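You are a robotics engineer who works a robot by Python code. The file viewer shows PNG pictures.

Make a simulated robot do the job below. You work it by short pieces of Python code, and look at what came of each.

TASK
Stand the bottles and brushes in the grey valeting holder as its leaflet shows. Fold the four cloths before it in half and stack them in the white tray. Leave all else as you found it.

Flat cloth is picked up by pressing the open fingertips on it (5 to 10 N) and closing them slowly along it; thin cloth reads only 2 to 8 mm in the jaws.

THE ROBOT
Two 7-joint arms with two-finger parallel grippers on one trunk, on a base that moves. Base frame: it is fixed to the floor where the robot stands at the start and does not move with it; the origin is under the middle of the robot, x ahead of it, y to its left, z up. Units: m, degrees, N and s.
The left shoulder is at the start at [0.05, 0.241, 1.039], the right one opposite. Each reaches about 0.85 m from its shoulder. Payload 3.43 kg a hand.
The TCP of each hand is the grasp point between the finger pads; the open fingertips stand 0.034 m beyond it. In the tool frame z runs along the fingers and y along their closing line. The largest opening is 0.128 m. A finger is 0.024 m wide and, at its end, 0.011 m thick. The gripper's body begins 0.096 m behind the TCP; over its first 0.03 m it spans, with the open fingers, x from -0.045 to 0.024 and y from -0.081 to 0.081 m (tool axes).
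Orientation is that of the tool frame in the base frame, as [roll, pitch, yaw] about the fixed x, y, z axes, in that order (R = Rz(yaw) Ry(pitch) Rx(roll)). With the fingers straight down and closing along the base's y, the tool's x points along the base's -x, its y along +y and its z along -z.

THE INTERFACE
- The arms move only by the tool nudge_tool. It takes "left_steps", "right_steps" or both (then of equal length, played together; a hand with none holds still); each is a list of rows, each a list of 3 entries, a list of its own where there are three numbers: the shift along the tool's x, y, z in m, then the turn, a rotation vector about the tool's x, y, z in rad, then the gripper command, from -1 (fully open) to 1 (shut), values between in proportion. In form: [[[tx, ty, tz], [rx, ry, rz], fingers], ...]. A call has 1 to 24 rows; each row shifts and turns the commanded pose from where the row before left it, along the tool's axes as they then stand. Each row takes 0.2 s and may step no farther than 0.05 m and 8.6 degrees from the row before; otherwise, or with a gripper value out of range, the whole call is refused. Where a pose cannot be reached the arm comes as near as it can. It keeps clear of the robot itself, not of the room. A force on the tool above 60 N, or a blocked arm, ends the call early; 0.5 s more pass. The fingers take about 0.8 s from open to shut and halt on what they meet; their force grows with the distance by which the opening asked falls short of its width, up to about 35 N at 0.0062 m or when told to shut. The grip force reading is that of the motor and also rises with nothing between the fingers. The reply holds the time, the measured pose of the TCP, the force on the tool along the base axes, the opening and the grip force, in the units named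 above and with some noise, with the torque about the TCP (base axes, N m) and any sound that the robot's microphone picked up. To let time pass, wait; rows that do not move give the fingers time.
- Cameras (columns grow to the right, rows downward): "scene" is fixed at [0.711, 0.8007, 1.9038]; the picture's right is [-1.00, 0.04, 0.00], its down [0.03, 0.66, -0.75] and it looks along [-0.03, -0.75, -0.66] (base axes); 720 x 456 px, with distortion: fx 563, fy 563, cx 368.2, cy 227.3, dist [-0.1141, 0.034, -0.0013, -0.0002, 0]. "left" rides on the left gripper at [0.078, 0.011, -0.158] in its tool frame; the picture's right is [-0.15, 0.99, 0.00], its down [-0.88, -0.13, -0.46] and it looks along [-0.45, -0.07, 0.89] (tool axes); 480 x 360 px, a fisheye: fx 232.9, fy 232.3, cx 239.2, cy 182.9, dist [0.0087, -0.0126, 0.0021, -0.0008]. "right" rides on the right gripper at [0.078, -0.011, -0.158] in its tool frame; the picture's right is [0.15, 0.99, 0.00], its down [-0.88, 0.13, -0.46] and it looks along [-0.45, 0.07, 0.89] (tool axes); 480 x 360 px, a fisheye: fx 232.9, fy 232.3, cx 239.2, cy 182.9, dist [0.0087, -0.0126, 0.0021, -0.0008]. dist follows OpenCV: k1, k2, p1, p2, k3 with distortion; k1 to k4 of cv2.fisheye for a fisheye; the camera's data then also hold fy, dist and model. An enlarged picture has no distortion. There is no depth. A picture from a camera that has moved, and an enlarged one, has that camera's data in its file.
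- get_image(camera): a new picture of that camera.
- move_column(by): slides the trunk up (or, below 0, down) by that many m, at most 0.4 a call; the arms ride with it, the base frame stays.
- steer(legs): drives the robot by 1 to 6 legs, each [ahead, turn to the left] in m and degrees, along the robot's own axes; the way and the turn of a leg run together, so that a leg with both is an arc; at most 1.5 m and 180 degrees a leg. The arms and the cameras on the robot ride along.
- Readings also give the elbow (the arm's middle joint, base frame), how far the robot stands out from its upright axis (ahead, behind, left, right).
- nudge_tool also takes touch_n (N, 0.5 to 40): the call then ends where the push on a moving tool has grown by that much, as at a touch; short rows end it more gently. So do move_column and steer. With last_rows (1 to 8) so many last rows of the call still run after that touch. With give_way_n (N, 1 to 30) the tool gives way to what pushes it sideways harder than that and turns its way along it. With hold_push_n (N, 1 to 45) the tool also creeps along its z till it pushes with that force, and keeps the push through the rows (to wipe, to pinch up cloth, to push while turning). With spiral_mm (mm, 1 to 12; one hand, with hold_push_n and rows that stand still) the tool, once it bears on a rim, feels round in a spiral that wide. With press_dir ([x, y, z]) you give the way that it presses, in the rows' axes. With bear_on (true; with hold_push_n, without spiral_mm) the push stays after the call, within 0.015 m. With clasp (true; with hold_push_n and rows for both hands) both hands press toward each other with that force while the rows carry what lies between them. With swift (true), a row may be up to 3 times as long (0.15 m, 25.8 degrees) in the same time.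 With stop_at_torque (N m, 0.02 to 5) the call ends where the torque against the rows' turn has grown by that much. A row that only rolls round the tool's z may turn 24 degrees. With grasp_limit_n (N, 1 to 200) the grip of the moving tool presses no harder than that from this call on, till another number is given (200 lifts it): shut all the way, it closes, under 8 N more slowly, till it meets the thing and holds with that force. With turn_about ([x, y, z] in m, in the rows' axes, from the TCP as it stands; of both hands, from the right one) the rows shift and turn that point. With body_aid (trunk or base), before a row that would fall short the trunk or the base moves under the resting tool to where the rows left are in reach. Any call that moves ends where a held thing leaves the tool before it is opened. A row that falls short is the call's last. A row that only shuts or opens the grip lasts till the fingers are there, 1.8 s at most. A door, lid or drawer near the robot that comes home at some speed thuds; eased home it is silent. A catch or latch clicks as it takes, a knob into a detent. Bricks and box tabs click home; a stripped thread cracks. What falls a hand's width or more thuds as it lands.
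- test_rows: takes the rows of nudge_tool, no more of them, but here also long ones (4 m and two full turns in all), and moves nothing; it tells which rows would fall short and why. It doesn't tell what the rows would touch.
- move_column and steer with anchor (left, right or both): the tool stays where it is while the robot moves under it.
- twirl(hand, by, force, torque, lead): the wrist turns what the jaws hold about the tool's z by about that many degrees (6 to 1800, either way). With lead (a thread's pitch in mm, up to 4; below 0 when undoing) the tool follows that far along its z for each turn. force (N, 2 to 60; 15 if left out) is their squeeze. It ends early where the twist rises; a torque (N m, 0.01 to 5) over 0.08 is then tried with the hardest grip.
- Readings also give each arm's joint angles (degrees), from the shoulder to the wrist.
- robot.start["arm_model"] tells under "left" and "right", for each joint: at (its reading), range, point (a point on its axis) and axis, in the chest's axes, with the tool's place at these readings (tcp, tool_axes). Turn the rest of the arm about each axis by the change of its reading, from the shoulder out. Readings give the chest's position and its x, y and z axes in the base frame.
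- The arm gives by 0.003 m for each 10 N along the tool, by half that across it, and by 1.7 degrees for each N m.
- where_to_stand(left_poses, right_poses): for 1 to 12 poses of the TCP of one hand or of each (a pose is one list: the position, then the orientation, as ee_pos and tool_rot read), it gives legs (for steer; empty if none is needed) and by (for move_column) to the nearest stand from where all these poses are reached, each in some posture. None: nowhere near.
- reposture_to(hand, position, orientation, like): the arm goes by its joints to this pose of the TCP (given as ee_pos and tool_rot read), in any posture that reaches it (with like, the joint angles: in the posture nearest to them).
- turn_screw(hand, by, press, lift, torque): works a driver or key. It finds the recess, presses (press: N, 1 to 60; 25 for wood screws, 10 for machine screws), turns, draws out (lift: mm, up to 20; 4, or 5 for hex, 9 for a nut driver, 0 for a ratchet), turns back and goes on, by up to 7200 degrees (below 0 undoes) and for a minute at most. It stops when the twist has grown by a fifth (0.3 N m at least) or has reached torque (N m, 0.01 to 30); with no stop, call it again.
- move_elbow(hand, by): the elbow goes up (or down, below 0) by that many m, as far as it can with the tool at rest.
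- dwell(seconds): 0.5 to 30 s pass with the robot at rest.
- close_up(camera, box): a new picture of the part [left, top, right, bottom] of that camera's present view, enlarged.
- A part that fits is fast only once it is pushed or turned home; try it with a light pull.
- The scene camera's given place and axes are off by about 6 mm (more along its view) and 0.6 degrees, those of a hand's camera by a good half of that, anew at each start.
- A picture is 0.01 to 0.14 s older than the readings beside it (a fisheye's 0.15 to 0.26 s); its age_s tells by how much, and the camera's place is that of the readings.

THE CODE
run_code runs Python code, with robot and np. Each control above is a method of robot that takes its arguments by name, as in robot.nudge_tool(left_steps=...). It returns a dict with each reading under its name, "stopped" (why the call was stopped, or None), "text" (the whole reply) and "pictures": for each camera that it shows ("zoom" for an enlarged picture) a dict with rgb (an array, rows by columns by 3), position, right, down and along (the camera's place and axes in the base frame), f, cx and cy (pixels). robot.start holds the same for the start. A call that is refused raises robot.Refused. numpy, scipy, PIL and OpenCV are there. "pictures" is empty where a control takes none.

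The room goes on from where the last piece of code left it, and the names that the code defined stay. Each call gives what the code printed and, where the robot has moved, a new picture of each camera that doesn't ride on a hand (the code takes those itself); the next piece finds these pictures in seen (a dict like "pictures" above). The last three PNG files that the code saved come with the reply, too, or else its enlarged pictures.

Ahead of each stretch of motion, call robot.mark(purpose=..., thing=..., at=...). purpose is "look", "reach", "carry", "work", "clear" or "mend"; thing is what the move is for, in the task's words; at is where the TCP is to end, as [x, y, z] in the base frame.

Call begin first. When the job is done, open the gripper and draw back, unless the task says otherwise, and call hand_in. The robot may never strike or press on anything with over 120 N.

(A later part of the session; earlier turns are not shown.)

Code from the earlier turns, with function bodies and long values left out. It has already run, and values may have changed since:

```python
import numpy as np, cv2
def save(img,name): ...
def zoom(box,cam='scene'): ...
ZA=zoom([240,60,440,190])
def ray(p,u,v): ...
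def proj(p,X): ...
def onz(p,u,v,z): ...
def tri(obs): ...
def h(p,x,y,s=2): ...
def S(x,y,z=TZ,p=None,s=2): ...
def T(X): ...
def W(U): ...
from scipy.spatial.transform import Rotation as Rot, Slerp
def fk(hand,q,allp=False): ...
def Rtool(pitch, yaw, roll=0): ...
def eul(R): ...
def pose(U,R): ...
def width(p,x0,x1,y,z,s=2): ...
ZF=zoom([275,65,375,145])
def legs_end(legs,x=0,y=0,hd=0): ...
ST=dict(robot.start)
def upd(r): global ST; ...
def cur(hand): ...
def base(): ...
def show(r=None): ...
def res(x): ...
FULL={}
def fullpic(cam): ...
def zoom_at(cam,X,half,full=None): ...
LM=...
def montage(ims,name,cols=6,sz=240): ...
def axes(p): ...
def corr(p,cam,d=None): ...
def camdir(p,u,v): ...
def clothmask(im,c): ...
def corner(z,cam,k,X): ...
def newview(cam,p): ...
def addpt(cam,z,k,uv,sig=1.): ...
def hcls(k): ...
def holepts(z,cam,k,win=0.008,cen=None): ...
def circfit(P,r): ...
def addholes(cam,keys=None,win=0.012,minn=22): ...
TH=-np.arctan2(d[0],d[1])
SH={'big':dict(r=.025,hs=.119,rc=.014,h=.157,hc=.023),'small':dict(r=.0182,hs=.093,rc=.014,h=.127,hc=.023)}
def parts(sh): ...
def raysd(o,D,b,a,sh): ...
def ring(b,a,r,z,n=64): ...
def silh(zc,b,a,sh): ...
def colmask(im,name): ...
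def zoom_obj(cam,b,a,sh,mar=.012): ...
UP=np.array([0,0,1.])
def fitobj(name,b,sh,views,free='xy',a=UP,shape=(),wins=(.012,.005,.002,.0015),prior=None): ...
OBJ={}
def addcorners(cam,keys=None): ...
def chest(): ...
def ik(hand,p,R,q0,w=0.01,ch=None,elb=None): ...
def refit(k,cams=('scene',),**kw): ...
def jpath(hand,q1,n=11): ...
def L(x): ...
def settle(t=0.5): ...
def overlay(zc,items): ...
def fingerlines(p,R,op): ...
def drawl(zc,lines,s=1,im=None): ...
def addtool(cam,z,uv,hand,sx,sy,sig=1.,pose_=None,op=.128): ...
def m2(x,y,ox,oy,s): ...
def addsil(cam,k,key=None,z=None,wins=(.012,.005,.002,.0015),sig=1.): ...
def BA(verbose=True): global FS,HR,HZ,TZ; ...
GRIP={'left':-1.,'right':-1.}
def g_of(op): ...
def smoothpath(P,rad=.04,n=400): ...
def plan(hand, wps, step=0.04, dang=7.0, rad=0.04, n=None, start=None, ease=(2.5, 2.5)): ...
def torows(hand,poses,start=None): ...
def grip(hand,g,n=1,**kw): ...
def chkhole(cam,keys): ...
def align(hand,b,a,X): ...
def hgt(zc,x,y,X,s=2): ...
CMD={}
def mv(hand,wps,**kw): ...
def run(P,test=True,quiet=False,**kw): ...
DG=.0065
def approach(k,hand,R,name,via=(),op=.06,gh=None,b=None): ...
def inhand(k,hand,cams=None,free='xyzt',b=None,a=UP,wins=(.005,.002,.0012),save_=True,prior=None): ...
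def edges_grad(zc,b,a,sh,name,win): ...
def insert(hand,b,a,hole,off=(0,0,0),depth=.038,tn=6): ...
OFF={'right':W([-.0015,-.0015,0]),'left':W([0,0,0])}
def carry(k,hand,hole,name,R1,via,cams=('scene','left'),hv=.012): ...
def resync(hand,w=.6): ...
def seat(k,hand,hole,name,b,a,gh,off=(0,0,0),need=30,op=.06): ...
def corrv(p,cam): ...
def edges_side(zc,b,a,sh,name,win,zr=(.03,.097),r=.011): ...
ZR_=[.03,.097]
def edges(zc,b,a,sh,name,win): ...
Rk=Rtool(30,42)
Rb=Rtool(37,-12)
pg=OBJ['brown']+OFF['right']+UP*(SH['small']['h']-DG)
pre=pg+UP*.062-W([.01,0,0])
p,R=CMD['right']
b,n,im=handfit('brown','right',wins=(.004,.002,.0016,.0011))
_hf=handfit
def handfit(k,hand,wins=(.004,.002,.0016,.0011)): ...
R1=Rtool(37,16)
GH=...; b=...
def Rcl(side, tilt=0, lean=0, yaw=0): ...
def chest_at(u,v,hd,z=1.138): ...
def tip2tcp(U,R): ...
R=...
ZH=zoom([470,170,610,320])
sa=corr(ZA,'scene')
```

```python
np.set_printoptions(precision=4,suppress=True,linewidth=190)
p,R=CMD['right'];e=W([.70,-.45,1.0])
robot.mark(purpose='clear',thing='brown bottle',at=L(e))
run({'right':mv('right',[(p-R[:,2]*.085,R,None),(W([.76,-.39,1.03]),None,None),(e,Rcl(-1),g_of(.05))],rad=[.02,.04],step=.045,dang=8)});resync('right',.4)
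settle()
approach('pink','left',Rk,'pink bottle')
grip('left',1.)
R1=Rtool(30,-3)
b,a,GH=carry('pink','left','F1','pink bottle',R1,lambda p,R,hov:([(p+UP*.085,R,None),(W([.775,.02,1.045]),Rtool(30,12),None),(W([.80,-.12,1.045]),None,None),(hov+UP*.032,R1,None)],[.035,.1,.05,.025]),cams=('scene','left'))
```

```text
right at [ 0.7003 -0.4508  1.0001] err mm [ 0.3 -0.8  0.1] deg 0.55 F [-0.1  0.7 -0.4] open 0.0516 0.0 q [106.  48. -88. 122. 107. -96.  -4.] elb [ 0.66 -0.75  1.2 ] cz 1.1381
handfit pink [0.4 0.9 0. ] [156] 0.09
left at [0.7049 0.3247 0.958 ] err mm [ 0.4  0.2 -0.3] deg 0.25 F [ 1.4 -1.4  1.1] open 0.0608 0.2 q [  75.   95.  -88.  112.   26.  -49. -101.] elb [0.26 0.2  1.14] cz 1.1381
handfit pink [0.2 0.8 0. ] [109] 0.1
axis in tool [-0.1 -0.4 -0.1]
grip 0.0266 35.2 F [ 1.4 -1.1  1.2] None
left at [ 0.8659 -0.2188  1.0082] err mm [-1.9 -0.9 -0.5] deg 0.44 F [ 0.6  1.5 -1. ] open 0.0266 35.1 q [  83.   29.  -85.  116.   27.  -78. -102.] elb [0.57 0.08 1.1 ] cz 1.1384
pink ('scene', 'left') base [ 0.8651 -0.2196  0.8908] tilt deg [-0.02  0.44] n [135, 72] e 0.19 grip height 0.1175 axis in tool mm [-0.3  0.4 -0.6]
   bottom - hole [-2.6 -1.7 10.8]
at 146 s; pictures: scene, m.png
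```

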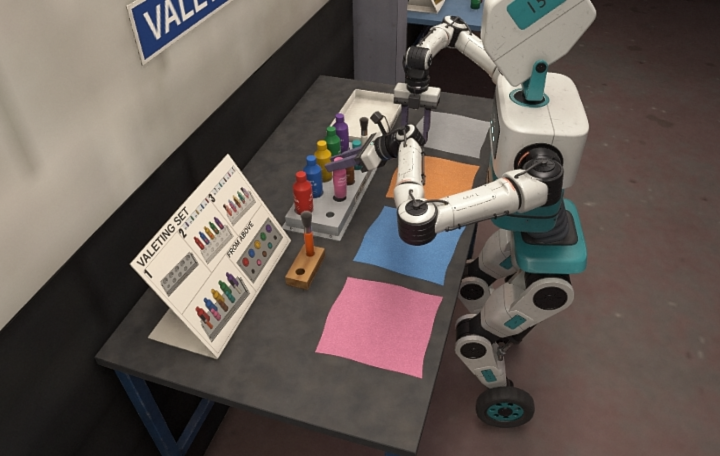

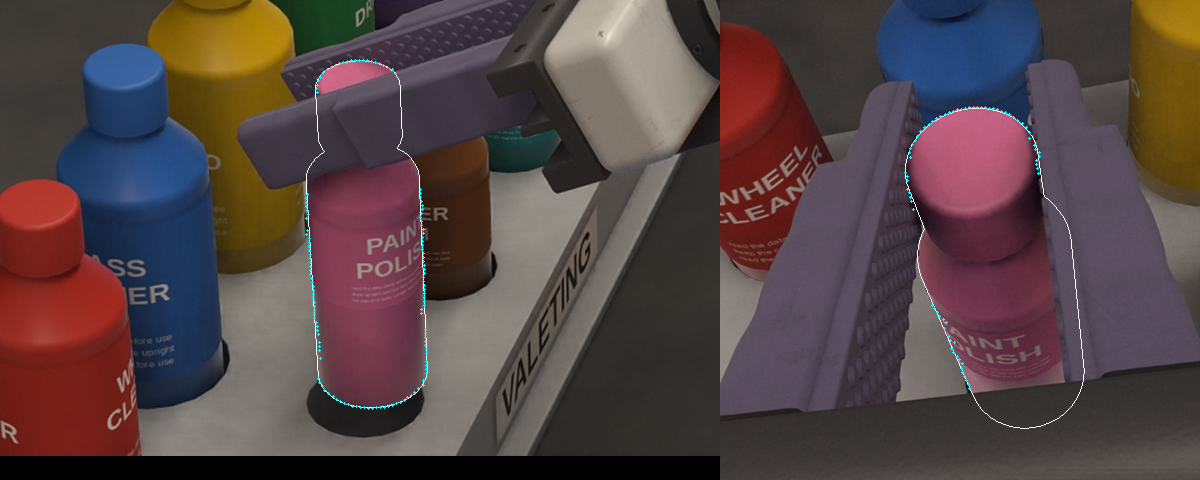

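```python
seat('pink','left','F1','pink bottle',b,UP,GH,off=(0,-.0003,0),op=.05)
Ro=Rtool(30,5);po=np.r_[OBJ['orange'][:2],.93];pre=po-Ro[:,2]*.085
robot.mark(purpose='reach',thing='orange brush',at=L(po))
p,R=CMD['left']
run({'left':mv('left',[(p-R[:,2]*.09,R,None),(pre-Ro[:,2]*.02,Ro,g_of(.046)),(pre+Ro[:,2]*.01,None,None)],rad=[.03,.025],step=.045)});settle();resync('left',.4)
ZR_[:]=[.045,.097];b,a=inhand('orange','left',('scene','left'),free='xyt',wins=(.003,.0015,.001))
po=b+a*.085;print(T(po))
assert np.linalg.norm(po[:2]-OBJ['orange'][:2])<.004 and a[2]>.999
run({'left':mv('left',[(po,Ro,None)],step=.03)});settle()
b,a=inhand('orange','left',('scene','left'),b=b,a=a,free='xy',wins=(.003,.0015,.001))
p,R=cur('left');off=R.T@(b+a*(p[2]-b[2])-p)
assert np.linalg.norm(off)<.003
grip('left',1.)
p,R=CMD['left'];GH=p[2]-.845;R1=Rtool(30,0);hov=LM['F0']+UP*(GH+.012)
robot.mark(purpose='carry',thing='orange brush',at=L(LM['F0']+UP*(GH-.034)))
run({'left':mv('left',[(p+UP*.075,R,None),(hov+UP*.028,R1,None),(hov,None,None)],rad=[.03,.025],step=.04)});settle()
ZR_[:]=[.004,.097];p,R=cur('left');b,a=inhand('orange','left',('scene','left'),b=p-UP*GH,free='xyt',wins=(.003,.0015,.001));print('   bottom - hole',(T(b-LM['F0'])*1e3).round(1))
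```

```text
STOPPED stopped in row 11 (left hand): the force on the tool changed by as much as was asked; the commanded pose now l
left at [ 0.8693 -0.2176  0.9645] err mm [ 0.8 -0.7  5. ] deg 0.21 F [0.1 0.9 0.6] open 0.0266 35.5 q [  78.   29.  -88.  115.   20.  -75. -100.] elb [0.57 0.08 1.08] cz 1.1383
bottom under rim mm 33.0
grip 0.0496 0.0 F [-0.4  0.3  0.6] None
left at [0.802  0.013  0.9673] err mm [-0.8 -1.1 -0.2] deg 0.36 F [-0.7  1.2 -0.8] open 0.0466 0.0 q [  74.   71.  -84.  129.   25.  -56. -107.] elb [0.38 0.2  1.11] cz 1.1384
orange ('scene', 'left') base [0.8673 0.0195 0.845 ] tilt deg [ 0.37 -0.06] n [58, 57] e 0.03 grip height 0.1218 axis in tool mm [33.1 -0.2 57.5]
[0.8678 0.0194 0.93  ]
left at [0.8684 0.0193 0.9297] err mm [ 0.6 -0.1 -0.3] deg 0.34 F [-1.4  1.5  0.3] open 0.0466 0.1 q [  74.   61.  -87.  113.   22.  -50. -107.] elb [0.43 0.19 1.09] cz 1.1385
orange ('scene', 'left') base [0.8671 0.0197 0.845 ] tilt deg [ 0.37 -0.06] n [15, 48] e 0.08 grip height 0.0848 axis in tool mm [-0.2 -0.4 -0.3]
grip 0.0208 34.8 F [-1.1  1.2  0.4] None
left at [ 0.8672 -0.1358  0.9769] err mm [-0.4  0.2  0.1] deg 0.34 F [1.6 1.7 0.4] open 0.0208 34.6 q [  79.   42.  -86.  119.   24.  -70. -104.] elb [0.52 0.13 1.09] cz 1.1385
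orange ('scene', 'left') base [ 0.8665 -0.1366  0.8928] tilt deg [0.23 0.51] n [29, 11] e 0.14 grip height 0.0847 axis in tool mm [-0.2  0.  -0.3]
   bottom - hole [-1.1 -0.7 12.7]
at 158 s; pictures: scene, m.png
```

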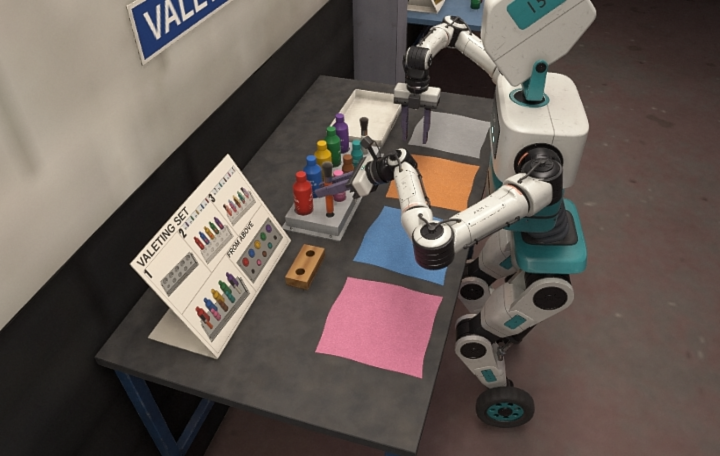

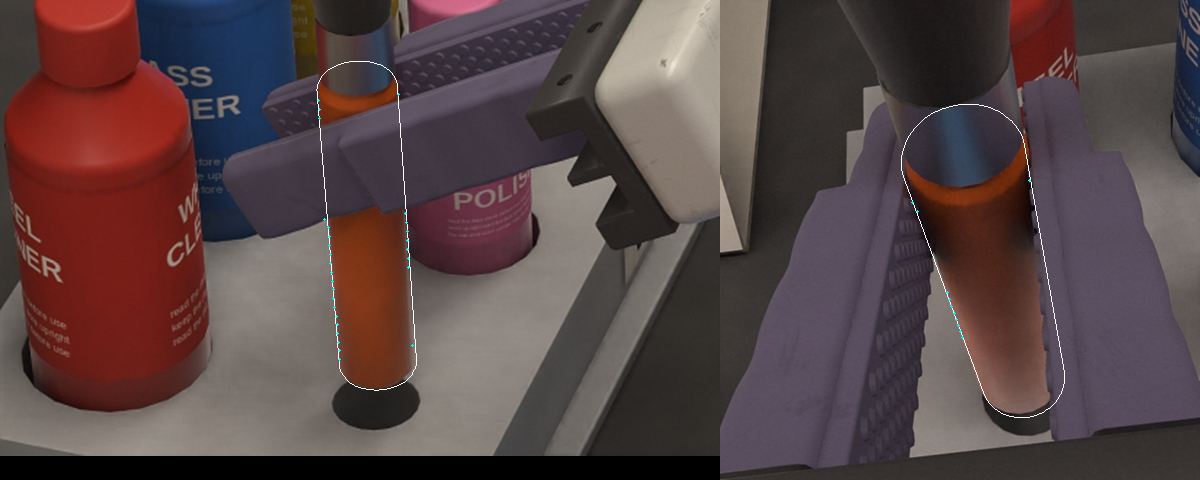

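```python
seat('orange','left','F0','orange brush',b,UP,GH,off=(0,-.0002,0),op=.05)
CLZ=0.842
def clothframe(c):
    nl,nr,fl,fr=[T(LM[c+k]) for k in('nl','nr','fl','fr')]
    cen=(nl+nr+fl+fr)/4;du=(fl+fr-nl-nr)/2;dv=(nl+fl-nr-fr)/2
    yaw=np.degrees(np.arctan2(du[1],du[0])+np.arctan2(-dv[0],dv[1]))/2
    return np.r_[cen[:2],CLZ],yaw,np.linalg.norm(du[:2]),np.linalg.norm(dv[:2])
SP=.095
def bar(cen,yaw,tilt=(0,0),lean=(0,0),sp=None):
    sp=sp or SP;e=np.array([-np.sin(np.radians(yaw)),np.cos(np.radians(yaw)),0]);o={}
    for i,(hd,s) in enumerate([('left',1),('right',-1)]):
        R=Rcl(s,tilt[i],lean[i],yaw);o[hd]=(tip2tcp(np.array(cen)+s*sp*e,R),R)
    return o
def both(wl,wr,**kw):
    n=max(len(mv('left',wl,**kw)),len(mv('right',wr,**kw)))
    return {'left':mv('left',wl,n=n,**kw),'right':mv('right',wr,n=n,**kw)}
def test(P):
    rows={hd+'_steps':torows(hd,ps,CMD[hd]) for hd,ps in P.items()};print({k:len(v) for k,v in rows.items()},robot.test_rows(**{k:v[:24] for k,v in rows.items()})['text'])
cb,yb,lu,lv=clothframe('b');print(cb,yb,lu,lv)
B=bar(cb+UP*.03,yb);p,R=CMD['left']
PP=both([(p-R[:,2]*.085,R,None),(W([.72,-.06,1.0]),None,None),(B['left'][0]+UP*.04,B['left'][1],None),(B['left'][0],None,None)],
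        [(W([.66,-.33,.99]),None,None),(B['right'][0]+UP*.04,B['right'][1],None),(B['right'][0],None,None)],rad=.03,step=.045,dang=8)
test(PP)
for (a_,Ra,_),(b_,Rb_,_) in zip(PP['left'],PP['right']): print(T(a_).round(3),T(Ra[:,2]).round(2),T(Ra[:,1]).round(2),T(b_).round(3))
```

```text
STOPPED stopped in row 11 (left hand): the force on the tool changed by as much as was asked; the commanded pose now l
left at [ 0.8687 -0.1354  0.9309] err mm [ 0.3 -0.1  4.1] deg 0.25 F [0.2 1.5 0.6] open 0.0208 34.5 q [  75.   41.  -90.  116.   16.  -67. -100.] elb [0.52 0.13 1.07] cz 1.1379
bottom under rim mm 33.9
grip 0.0498 0.1 F [ 0.7  1.1 -0.7] None
[ 0.6257 -0.1288  0.842 ] -4.230001430755796 0.25186742667508133 0.24892586277276266
{'left_steps': 17, 'right_steps': 17} every row is in reach
[ 0.853 -0.135  0.939] [ 0.87 -0.   -0.5 ] [-0. -1. -0.] [ 0.698 -0.444  1.   ]
[ 0.822 -0.135  0.957] [ 0.87 -0.   -0.5 ] [-0. -1. -0.] [ 0.693 -0.43   0.998]
[ 0.792 -0.128  0.973] [ 0.85  0.02 -0.52] [ 0.04 -1.    0.02] [ 0.688 -0.413  0.997]
[ 0.779 -0.119  0.979] [ 0.81  0.08 -0.58] [ 0.14 -0.99  0.07] [ 0.682 -0.395  0.995]
[ 0.768 -0.108  0.983] [ 0.76  0.12 -0.64] [ 0.25 -0.96  0.12] [ 0.676 -0.378  0.994]
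[ 0.757 -0.097  0.987] [ 0.7   0.16 -0.69] [ 0.36 -0.92  0.16] [ 0.67  -0.361  0.993]
[ 0.746 -0.086  0.991] [ 0.64  0.19 -0.75] [ 0.47 -0.86  0.18] [ 0.664 -0.343  0.99 ]
[ 0.734 -0.075  0.994] [ 0.57  0.2  -0.8 ] [ 0.57 -0.8   0.2 ] [ 0.658 -0.326  0.987]
[ 0.721 -0.065  0.995] [ 0.49  0.21 -0.85] [ 0.66 -0.72  0.21] [ 0.652 -0.31   0.982]
[ 0.707 -0.057  0.991] [ 0.41  0.2  -0.89] [ 0.75 -0.63  0.2 ] [ 0.646 -0.294  0.975]
[ 0.694 -0.052  0.984] [ 0.33  0.19 -0.93] [ 0.82 -0.54  0.19] [ 0.64  -0.278  0.968]
[ 0.68  -0.048  0.975] [ 0.25  0.16 -0.95] [ 0.89 -0.43  0.16] [ 0.634 -0.262  0.962]
[ 0.667 -0.044  0.967] [ 0.17  0.12 -0.98] [ 0.94 -0.33  0.12] [ 0.627 -0.246  0.955]
[ 0.653 -0.04   0.959] [ 0.1   0.08 -0.99] [ 0.97 -0.22  0.08] [ 0.622 -0.232  0.944]
[ 0.642 -0.037  0.947] [ 0.02  0.02 -1.  ] [ 0.99 -0.11  0.02] [ 0.619 -0.225  0.928]
[ 0.633 -0.034  0.924] [ 0.  0. -1.] [ 1.   -0.07  0.  ] [ 0.619 -0.224  0.913]
[ 0.633 -0.034  0.906] [ 0.  0. -1.] [ 1.   -0.07  0.  ] [ 0.619 -0.224  0.906]
at 162 s; pictures: scene
```

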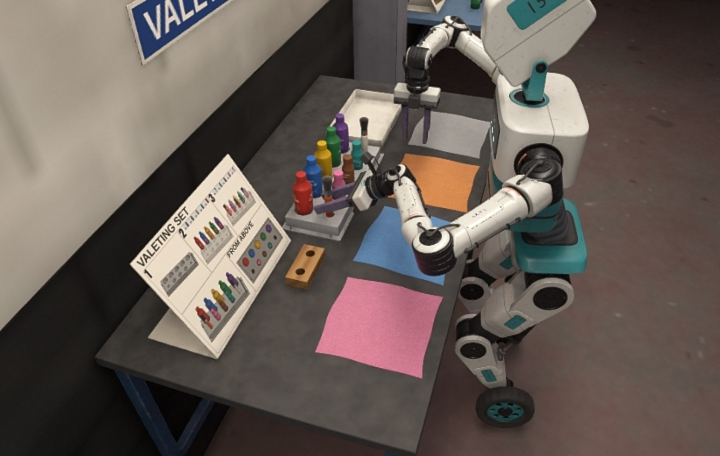

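```python
robot.mark(purpose='reach',thing='blue cloth',at=L(bar(cb,yb)['left'][0]))
run(PP);settle();resync('left',.4);resync('right',.4)
def looks(name='h.png',s=1.5):
    save(np.concatenate([cv2.resize(fullpic(c)['rgb'],None,fx=s,fy=s,interpolation=cv2.INTER_CUBIC) for c in('left','right')],1),name)
def szoom(box,name='s.png',s=1.5):
    fullpic('scene');z=zoom(box);save(cv2.resize(z['rgb'],None,fx=s,fy=s,interpolation=cv2.INTER_CUBIC),name);return z
looks();z=szoom([270,100,480,300])
```

```text
left at [ 0.6319 -0.0344  0.906 ] err mm [-0.8 -0.3  0. ] deg 0.31 F [ 1.4  1.1 -0.5] open 0.0498 0.0 q [ 76.  61. -73. 125.  87. -98. -42.] elb [0.43 0.19 1.1 ] cz 1.1375
right at [ 0.6181 -0.2233  0.9072] err mm [-0.5  0.2  1.2] deg 0.39 F [-0.3 -0.4  1.2] open 0.0516 0.0 q [100.   2. -97. 104.  98. -81.  25.] elb [ 0.71 -0.51  1.19] cz 1.1375
at 167 s; pictures: scene, h.png, s.png
```

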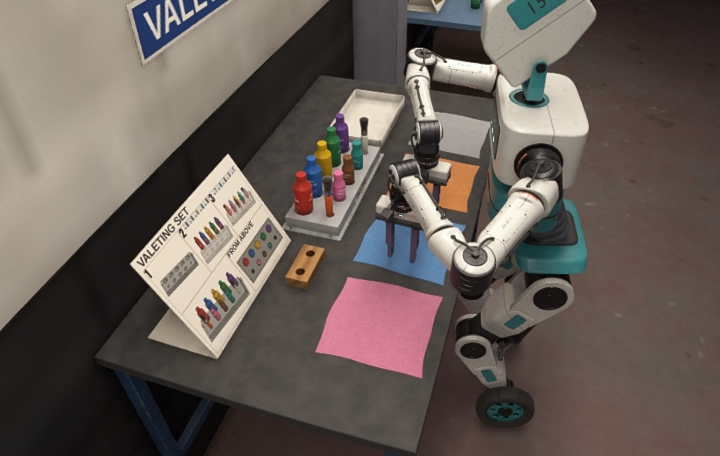

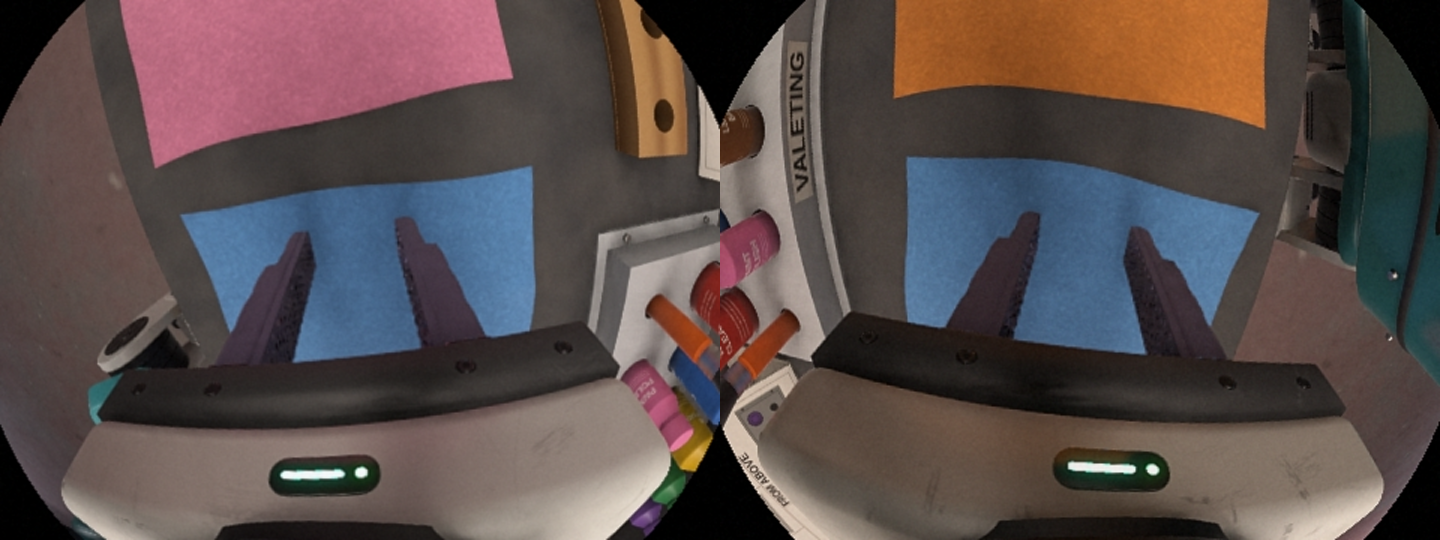

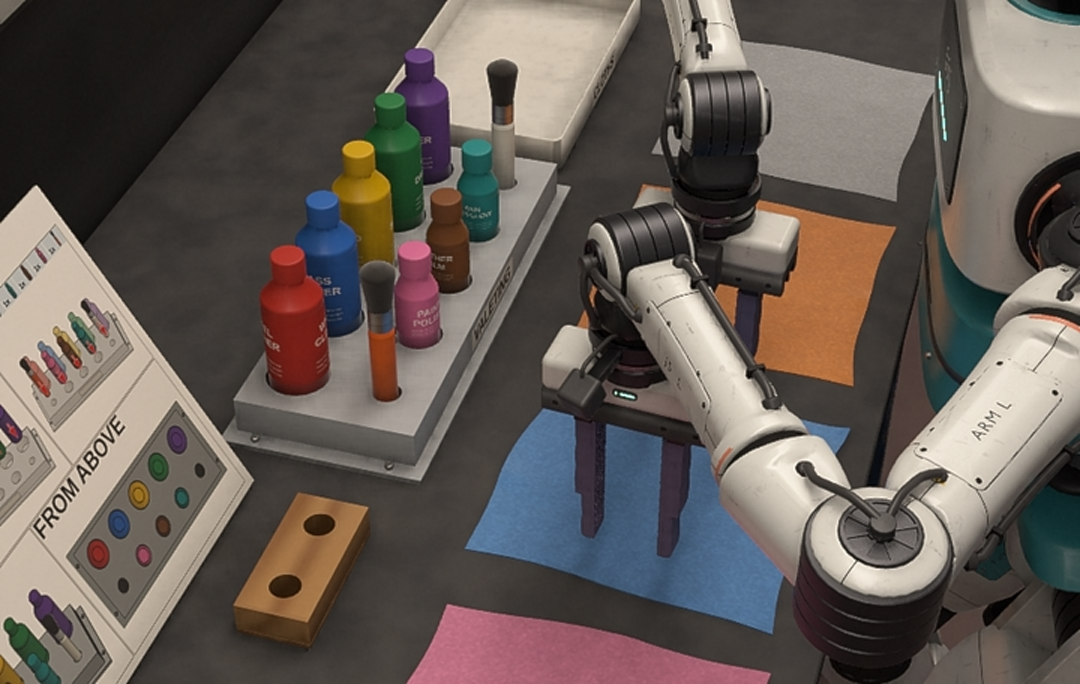

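```python
def seecorners(c):
    out={}
    for cam,ks in[('left',('nl','fl')),('right',('nr','fr'))]:
        fc=corr(fullpic(cam),cam)
        for k in ks:
            z=zoom_at(cam,LM[c+k],30,fc)
            uv=corner(z,cam,c+k,LM[c+k]) if z else None
            if uv is not None: out[k]=onz(corr(z,cam),*uv,CLZ);print(k,(T(out[k]-LM[c+k])*1e3).round(1),end='; ')
            else: print(k,'not found',end='; ')
    print();return out
o=seecorners('b')
assert len(o)>=3 and all(np.linalg.norm(v[:2]-LM['b'+k][:2])<.006 for k,v in o.items())
def pinch(cen,yaw,name,op=.05,push=7,lean=(0,0)):
    B=bar(np.array(cen)+UP*.0005,yaw,lean=lean);robot.mark(purpose='reach',thing=name,at=L(B['left'][0]))
    run(both([(B['left'][0],B['left'][1],None)],[(B['right'][0],B['right'][1],None)],step=.012,ease=(1.5,3)))
    robot.mark(purpose='work',thing=name,at=L(B['left'][0]))
    gs=[g_of(op)]*3+[g_of(x) for x in np.arange(op-.005,.011,-.005)]+[g_of(.005),1.,1.]
    rows=[[[0,0,0],[0,0,0],g] for g in gs]
    r=upd(robot.nudge_tool(left_steps=rows,right_steps=rows,hold_push_n=push))
    print({k:v for k,v in r.items() if k not in robot.start and k!='pictures' and 'joints allow' not in k},r['stopped'])
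    for hd in('left','right'):
        GRIP[hd]=1.;resync(hd,.3);print(hd,T(cur(hd)[0]),'F',T(ST[hd+'_contact_force']).round(1),'open',ST[hd+'_opening'],ST[hd+'_gripper_force'])
pinch(cb,yb,'blue cloth');settle()
looks();z=szoom([345,195,470,295])
```

```text
nl [1.9 0.4 0.3]; fl [1.1 0.7 0.2]; nr [-2.9 -0.3 -0.9]; fr [-1.  -1.2  0. ]; 
left at [ 0.6333 -0.0339  0.8762] err mm [ 0.6  0.2 -0.3] deg 0.24 F [0.5 0.5 1. ] open 0.0496 0.0 q [ 72.  61. -75. 124.  83. -94. -43.] elb [0.43 0.19 1.09] cz 1.1387
right at [ 0.619  -0.2237  0.8762] err mm [ 0.4 -0.2 -0.3] deg 0.29 F [0.8 0.2 1.3] open 0.0516 0.0 q [  97.    1. -101.  104.   95.  -78.   26.] elb [ 0.71 -0.5   1.17] cz 1.1387
{'left_mean force': [1.23, -1.12, 6.8], 'right_mean force': [1.38, 1.82, 6.83]} None
left [ 0.6341 -0.0344  0.8758] F [ 2.  -1.1  8.2] open 0.0056 4.4
right [ 0.6186 -0.2234  0.8756] F [0.5 3.5 5.1] open 0.0022 34.7
at 177 s; pictures: scene, h.png, s.png
```

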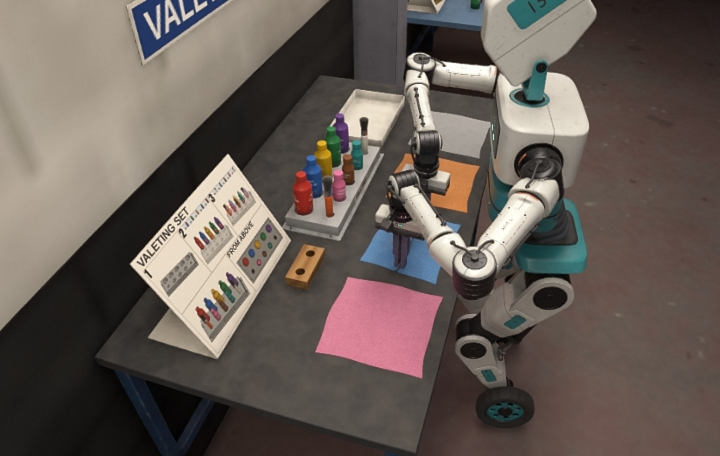

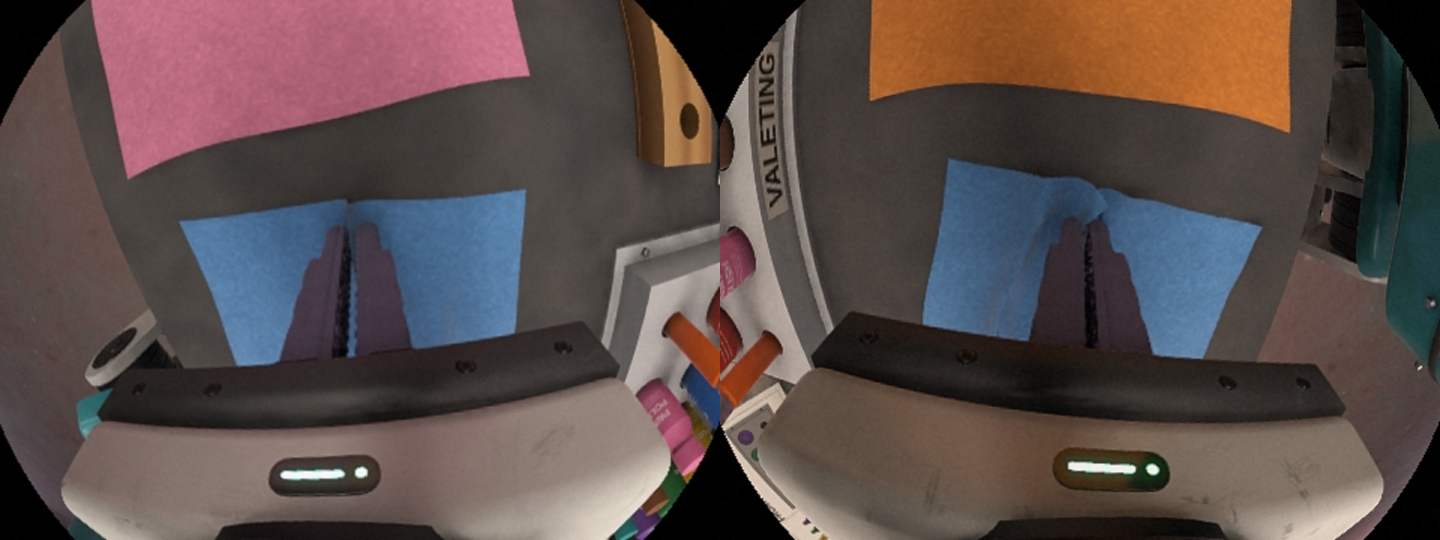

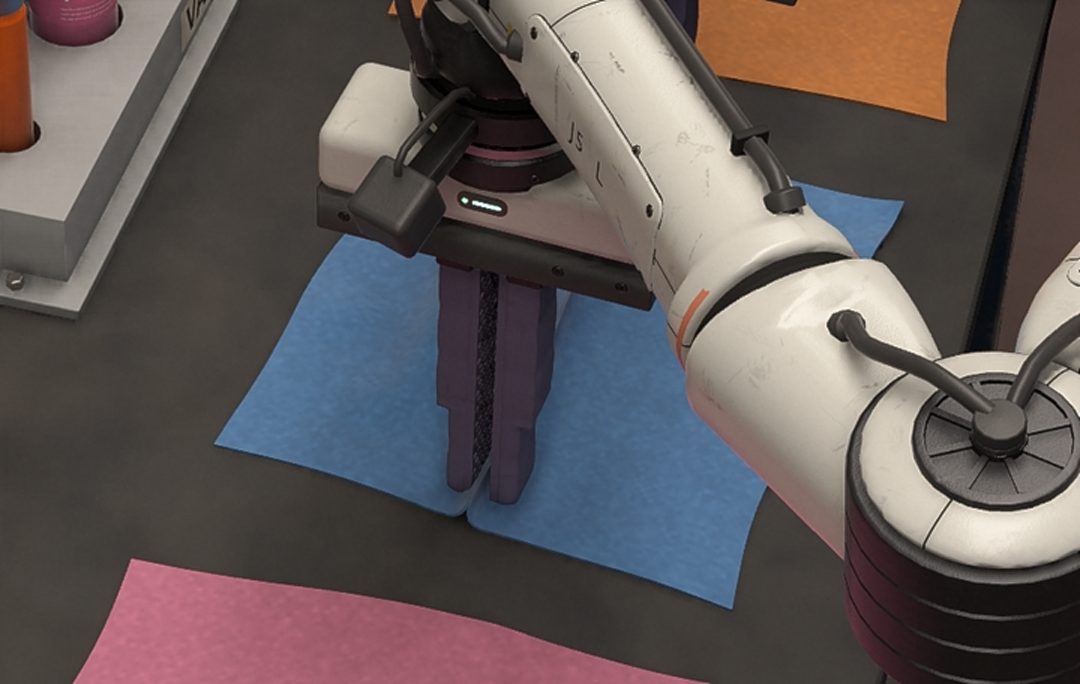

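```python
show()
ims=[]
for hd in('left','right'):
    p,R=cur(hd);z=zoom_at(hd,p+R@[.01,0,.03],42,corr(FULL[hd],hd));ims.append(cv2.resize((255*(z['rgb']/255.)**.8).astype(np.uint8),None,fx=1.5,fy=1.5))
save(np.concatenate(ims,1),'h.png')
p,R=cur('left');z=zoom_at('scene',p+R@[.01,0,.03],22,corr(FULL['scene'],'scene'));save(cv2.resize(z['rgb'],None,fx=1.5,fy=1.5),'s.png')
```

```text
stopped None clock 176.9 base [ 0.3165 -0.3466  1.1387] 10.427105249304365
left [ 0.6341 -0.0344  0.8758] pitch 89.6 yaw -38.0 F [1.5, -1.7, 7.3] M [0.11, -0.18, -0.07] open 0.0056 4.7 q [72.0, 61.6, -74.9, 124.6, 82.5, -93.7, -43.2] elb [0.4299 0.1874 1.093 ]
right [ 0.6186 -0.2234  0.8756] pitch 89.6 yaw 71.8 F [1.6, 3.2, 5.7] M [-0.4, 0.21, 0.26] open 0.0022 35.1 q [96.9, 1.0, -100.8, 103.7, 94.1, -77.7, 26.4] elb [ 0.7109 -0.5042  1.172 ]
at 177 s; pictures: h.png, s.png
```

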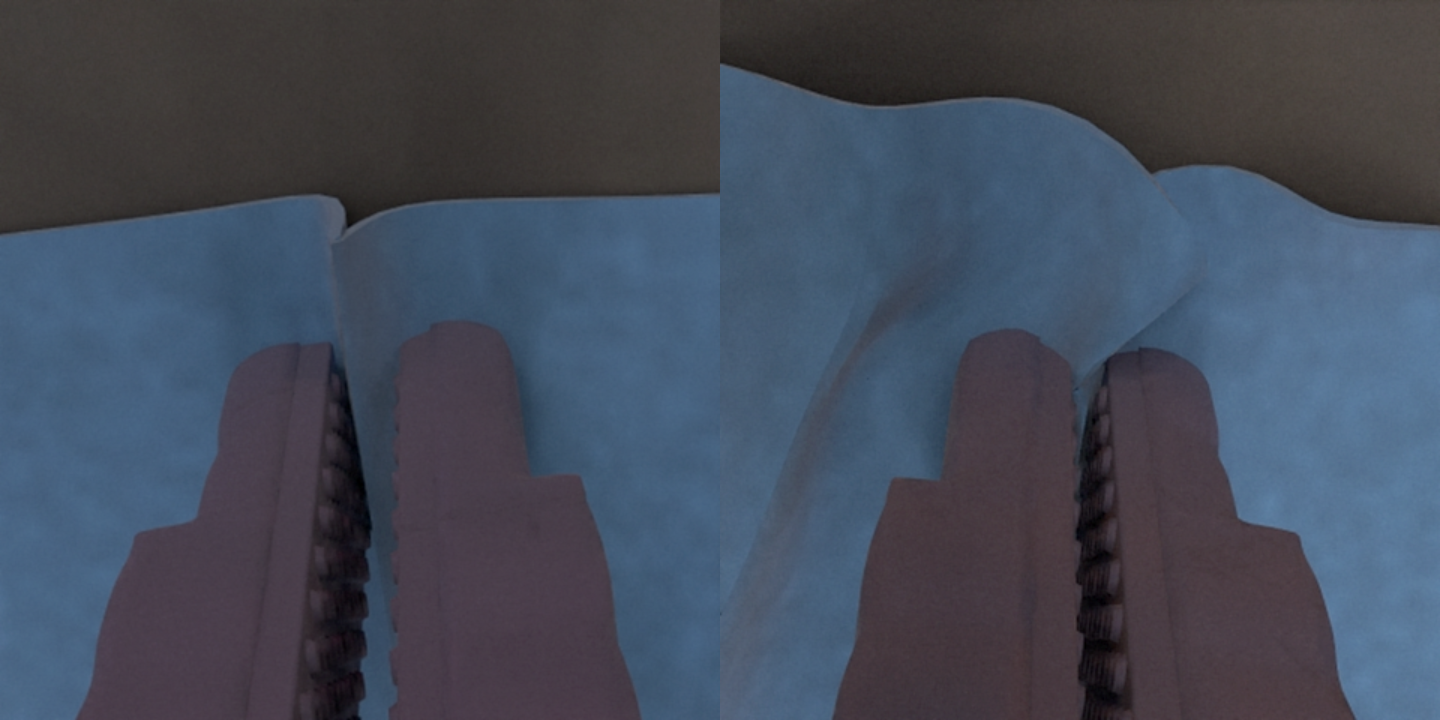

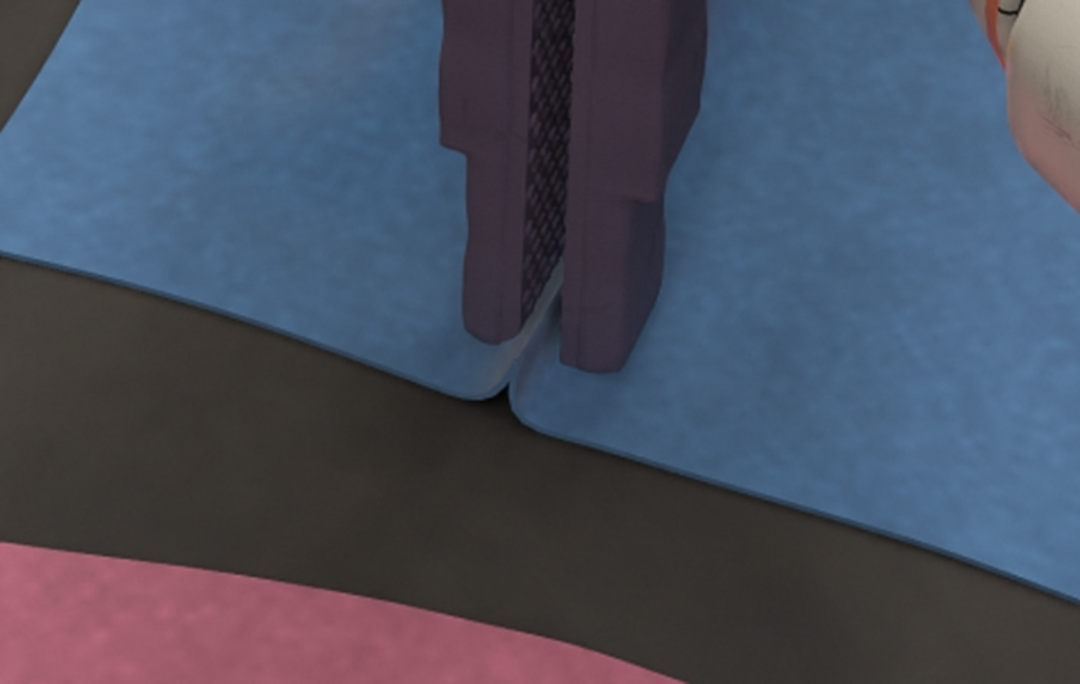

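```python
robot.mark(purpose='work',thing='blue cloth',at=L(cur('left')[0]+UP*.16))
grip('left',1.)
print(ST['left_opening'],ST['left_gripper_force'],ST['right_opening'],ST['right_gripper_force'])
```

```text
grip 0.0056 3.7 F [ 2.  -1.1  7.4] None
0.0056 3.7 0.0022 34.8
at 177 s; pictures: scene
```

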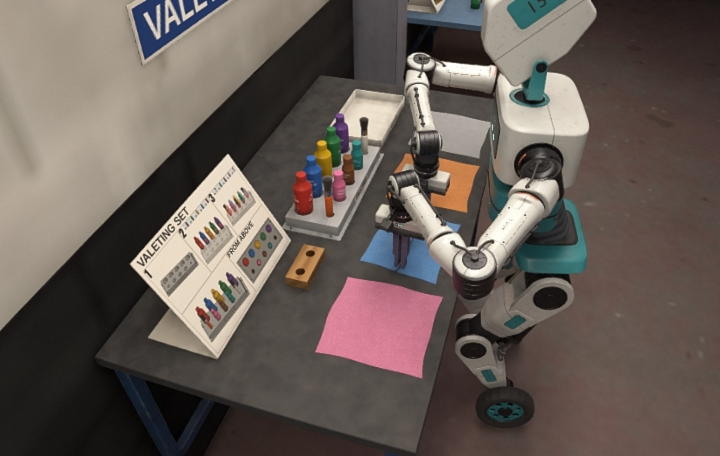

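```python
robot.mark(purpose='mend',thing='blue cloth',at=L(cur('left')[0]))
r=upd(robot.nudge_tool(left_steps=[[[0,0,0],[0,0,0],g_of(.013)],[[0,0,0],[0,0,0],1.]]));print(r['text'])
settle();print(ST['left_opening'],ST['left_gripper_force'],ST['right_opening'],ST['right_gripper_force'])
def pzoom(name='h.png',half=42):
    ims=[]
    for hd in('left','right'):
        fullpic(hd);p,R=cur(hd);z=zoom_at(hd,p+R@[.01,0,.03],half,corr(FULL[hd],hd));ims.append(cv2.resize((255*(z['rgb']/255.)**.8).astype(np.uint8),None,fx=1.3,fy=1.3))
    save(np.concatenate(ims,1),name)
pzoom()
```

```text
clock: 183.2
left_ee_pos: [0.5844, -0.2482, 0.8762]
left_tool_rot: [179.5, 0.1, 65.7]
left_contact_force: [1.1, -0.2, -0.9]
left_mean force: [1.02, -0.34, -0.59]
left_moment: [0.01, 0.12, 0.09]
left_opening: 0.0028
left_gripper_force: 4.9
left_joint angles: [72.0, 61.6, -74.9, 124.8, 82.4, -93.8, -43.0]
left_elbow: [0.468, 0.03, 1.093]
right_ee_pos: [0.5058, -0.4205, 0.8756]
right_tool_rot: [-180.0, 0.3, -114.2]
right_contact_force: [1.1, 2.9, 6.1]
right_mean force: [1.21, 2.82, 5.95]
right_moment: [-0.4, 0.23, 0.24]
right_opening: 0.0022
right_gripper_force: 34.8
right_joint angles: [96.9, 1.0, -100.8, 103.7, 94.1, -77.8, 26.4]
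right_elbow: [0.497, -0.716, 1.172]
left joints allow a turn about the tool's z of: [130.0, -210.0]
trunk travel left (down, up): [-0.31, 0.091]
robot x, y, heading: [0.178, -0.4353, -9.4]
stands out: [0.44, 0.28, 0.57, 0.29]
chest position: [0.18, -0.4333, 1.1387]
chest axes: [[0.9864, -0.1644, 0.0003], [0.1644, 0.9864, 0.0], [-0.0003, 0.0001, 1.0]]
0.0028 4.7 0.0022 34.9
at 184 s; pictures: scene, h.png
```

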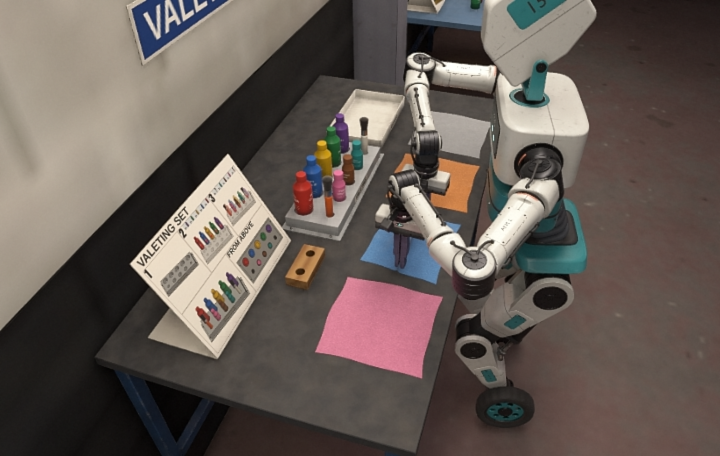

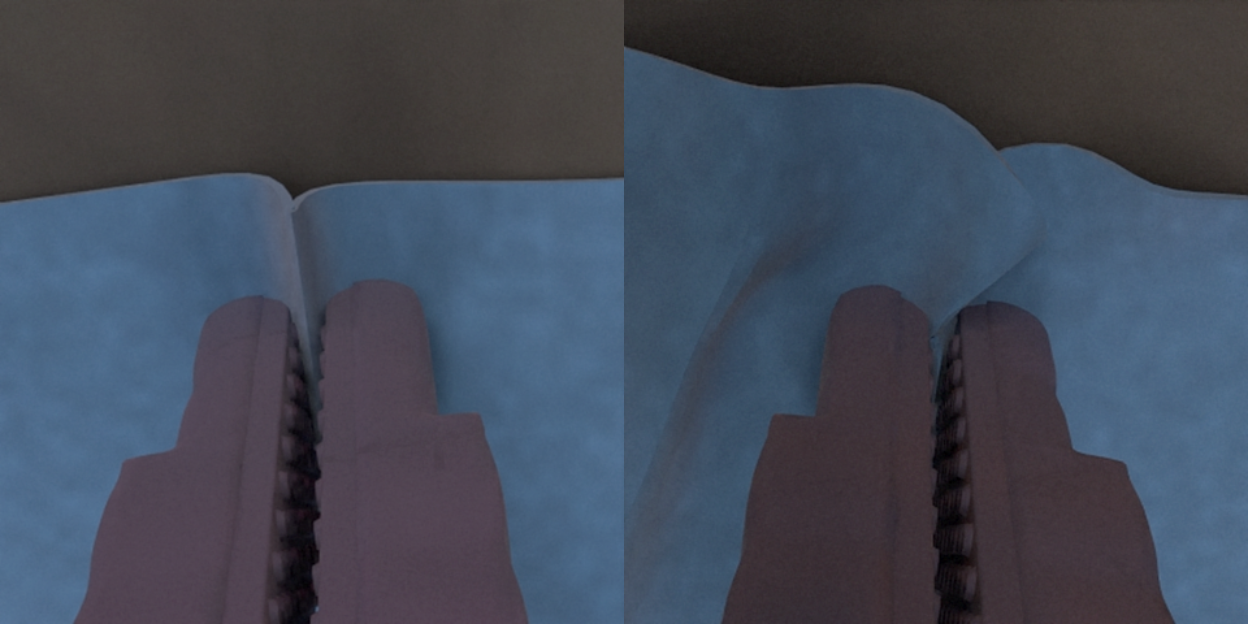

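```python
robot.mark(purpose='work',thing='blue cloth',at=L(cur('left')[0]+UP*.15))
for hd in('left','right'): resync(hd,.3)
run(both([(CMD['left'][0]+UP*.06,None,None)],[(CMD['right'][0]+UP*.06,None,None)],step=.015));settle()
pzoom(half=70);z=szoom([345,195,470,295])
```

```text
left at [ 0.6335 -0.0341  0.9321] err mm [-0.5  0.5 -4.1] deg 0.41 F [ 0.5 -0.7 -3. ] open 0.0028 4.3 q [  78.   61.  -70.  124.   91. -101.  -42.] elb [0.44 0.19 1.11] cz 1.1386
right at [ 0.619  -0.2234  0.9336] err mm [ 0.4 -0.1 -2. ] deg 0.14 F [-0.7  0.9 -0.5] open 0.0022 35.1 q [102.   2. -94. 104. 100. -83.  25.] elb [ 0.71 -0.51  1.2 ] cz 1.1386
at 186 s; pictures: scene, h.png, s.png
```

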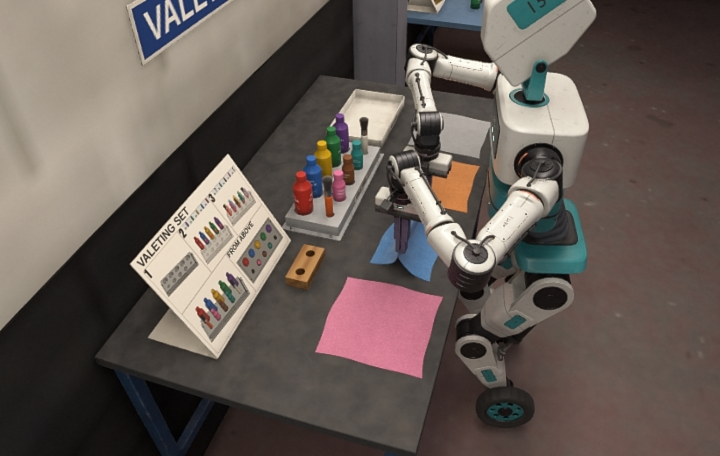

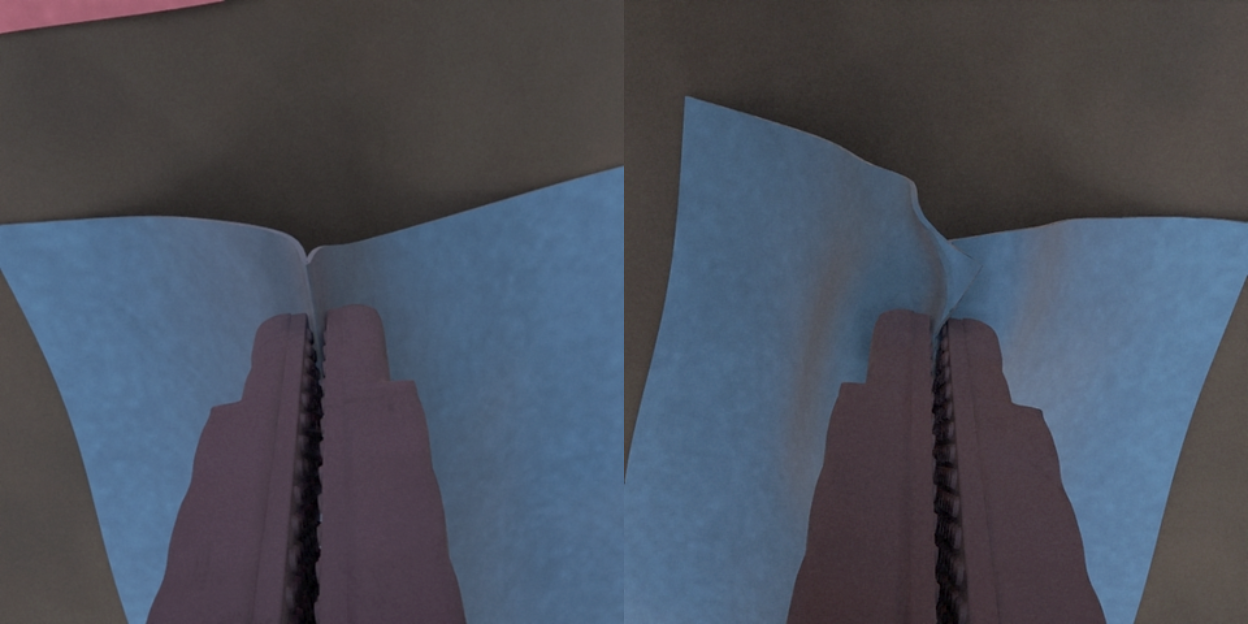

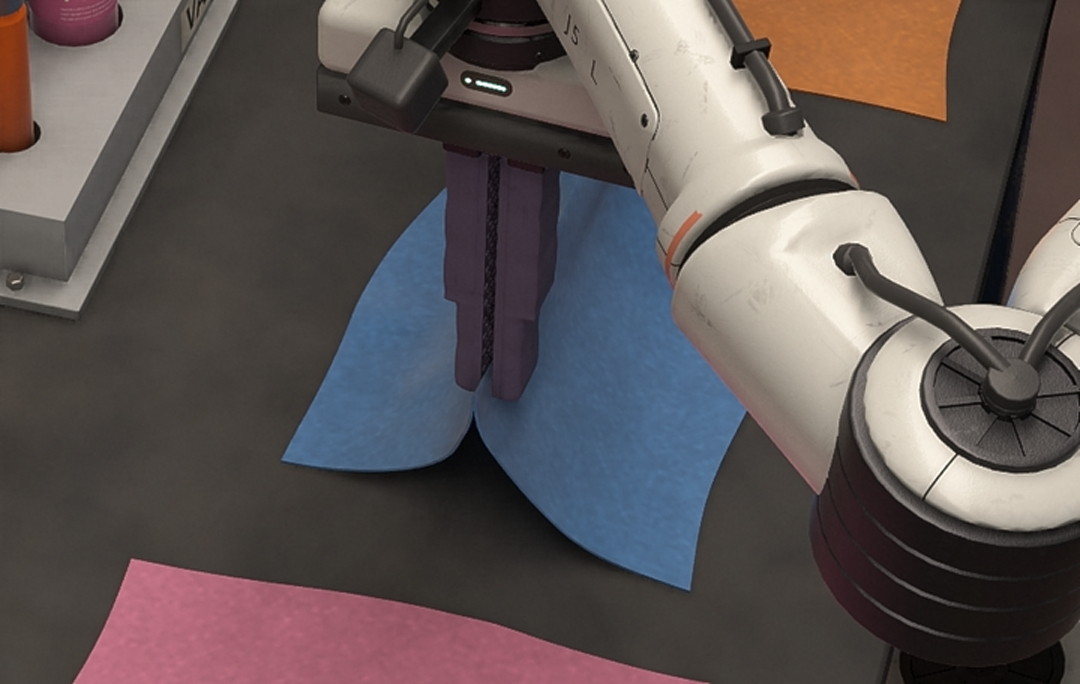

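```python
Bh=bar(np.r_[cb[:2]+[0.01,0],1.02],yb)
robot.mark(purpose='work',thing='blue cloth',at=L(Bh['left'][0]))
run(both([(Bh['left'][0],Bh['left'][1],None)],[(Bh['right'][0],Bh['right'][1],None)],step=.025));settle(.8)
pzoom(half=70);z=szoom([335,175,470,295])
```

```text
left at [ 0.643  -0.0342  1.0545] err mm [ 0.3 -0.2  0.5] deg 0.27 F [ 0.1 -0.6 -1.2] open 0.0028 4.6 q [ 104.   57.  -77.  115.  109. -109.  -42.] elb [0.46 0.18 1.19] cz 1.1381
right at [ 0.6289 -0.2235  1.0535] err mm [ 0.2  0.1 -0.5] deg 0.37 F [0.7 2.4 0.4] open 0.0022 35.1 q [112.   2. -84.  95. 113. -95.  20.] elb [ 0.69 -0.51  1.26] cz 1.1381
at 189 s; pictures: scene, h.png, s.png
```

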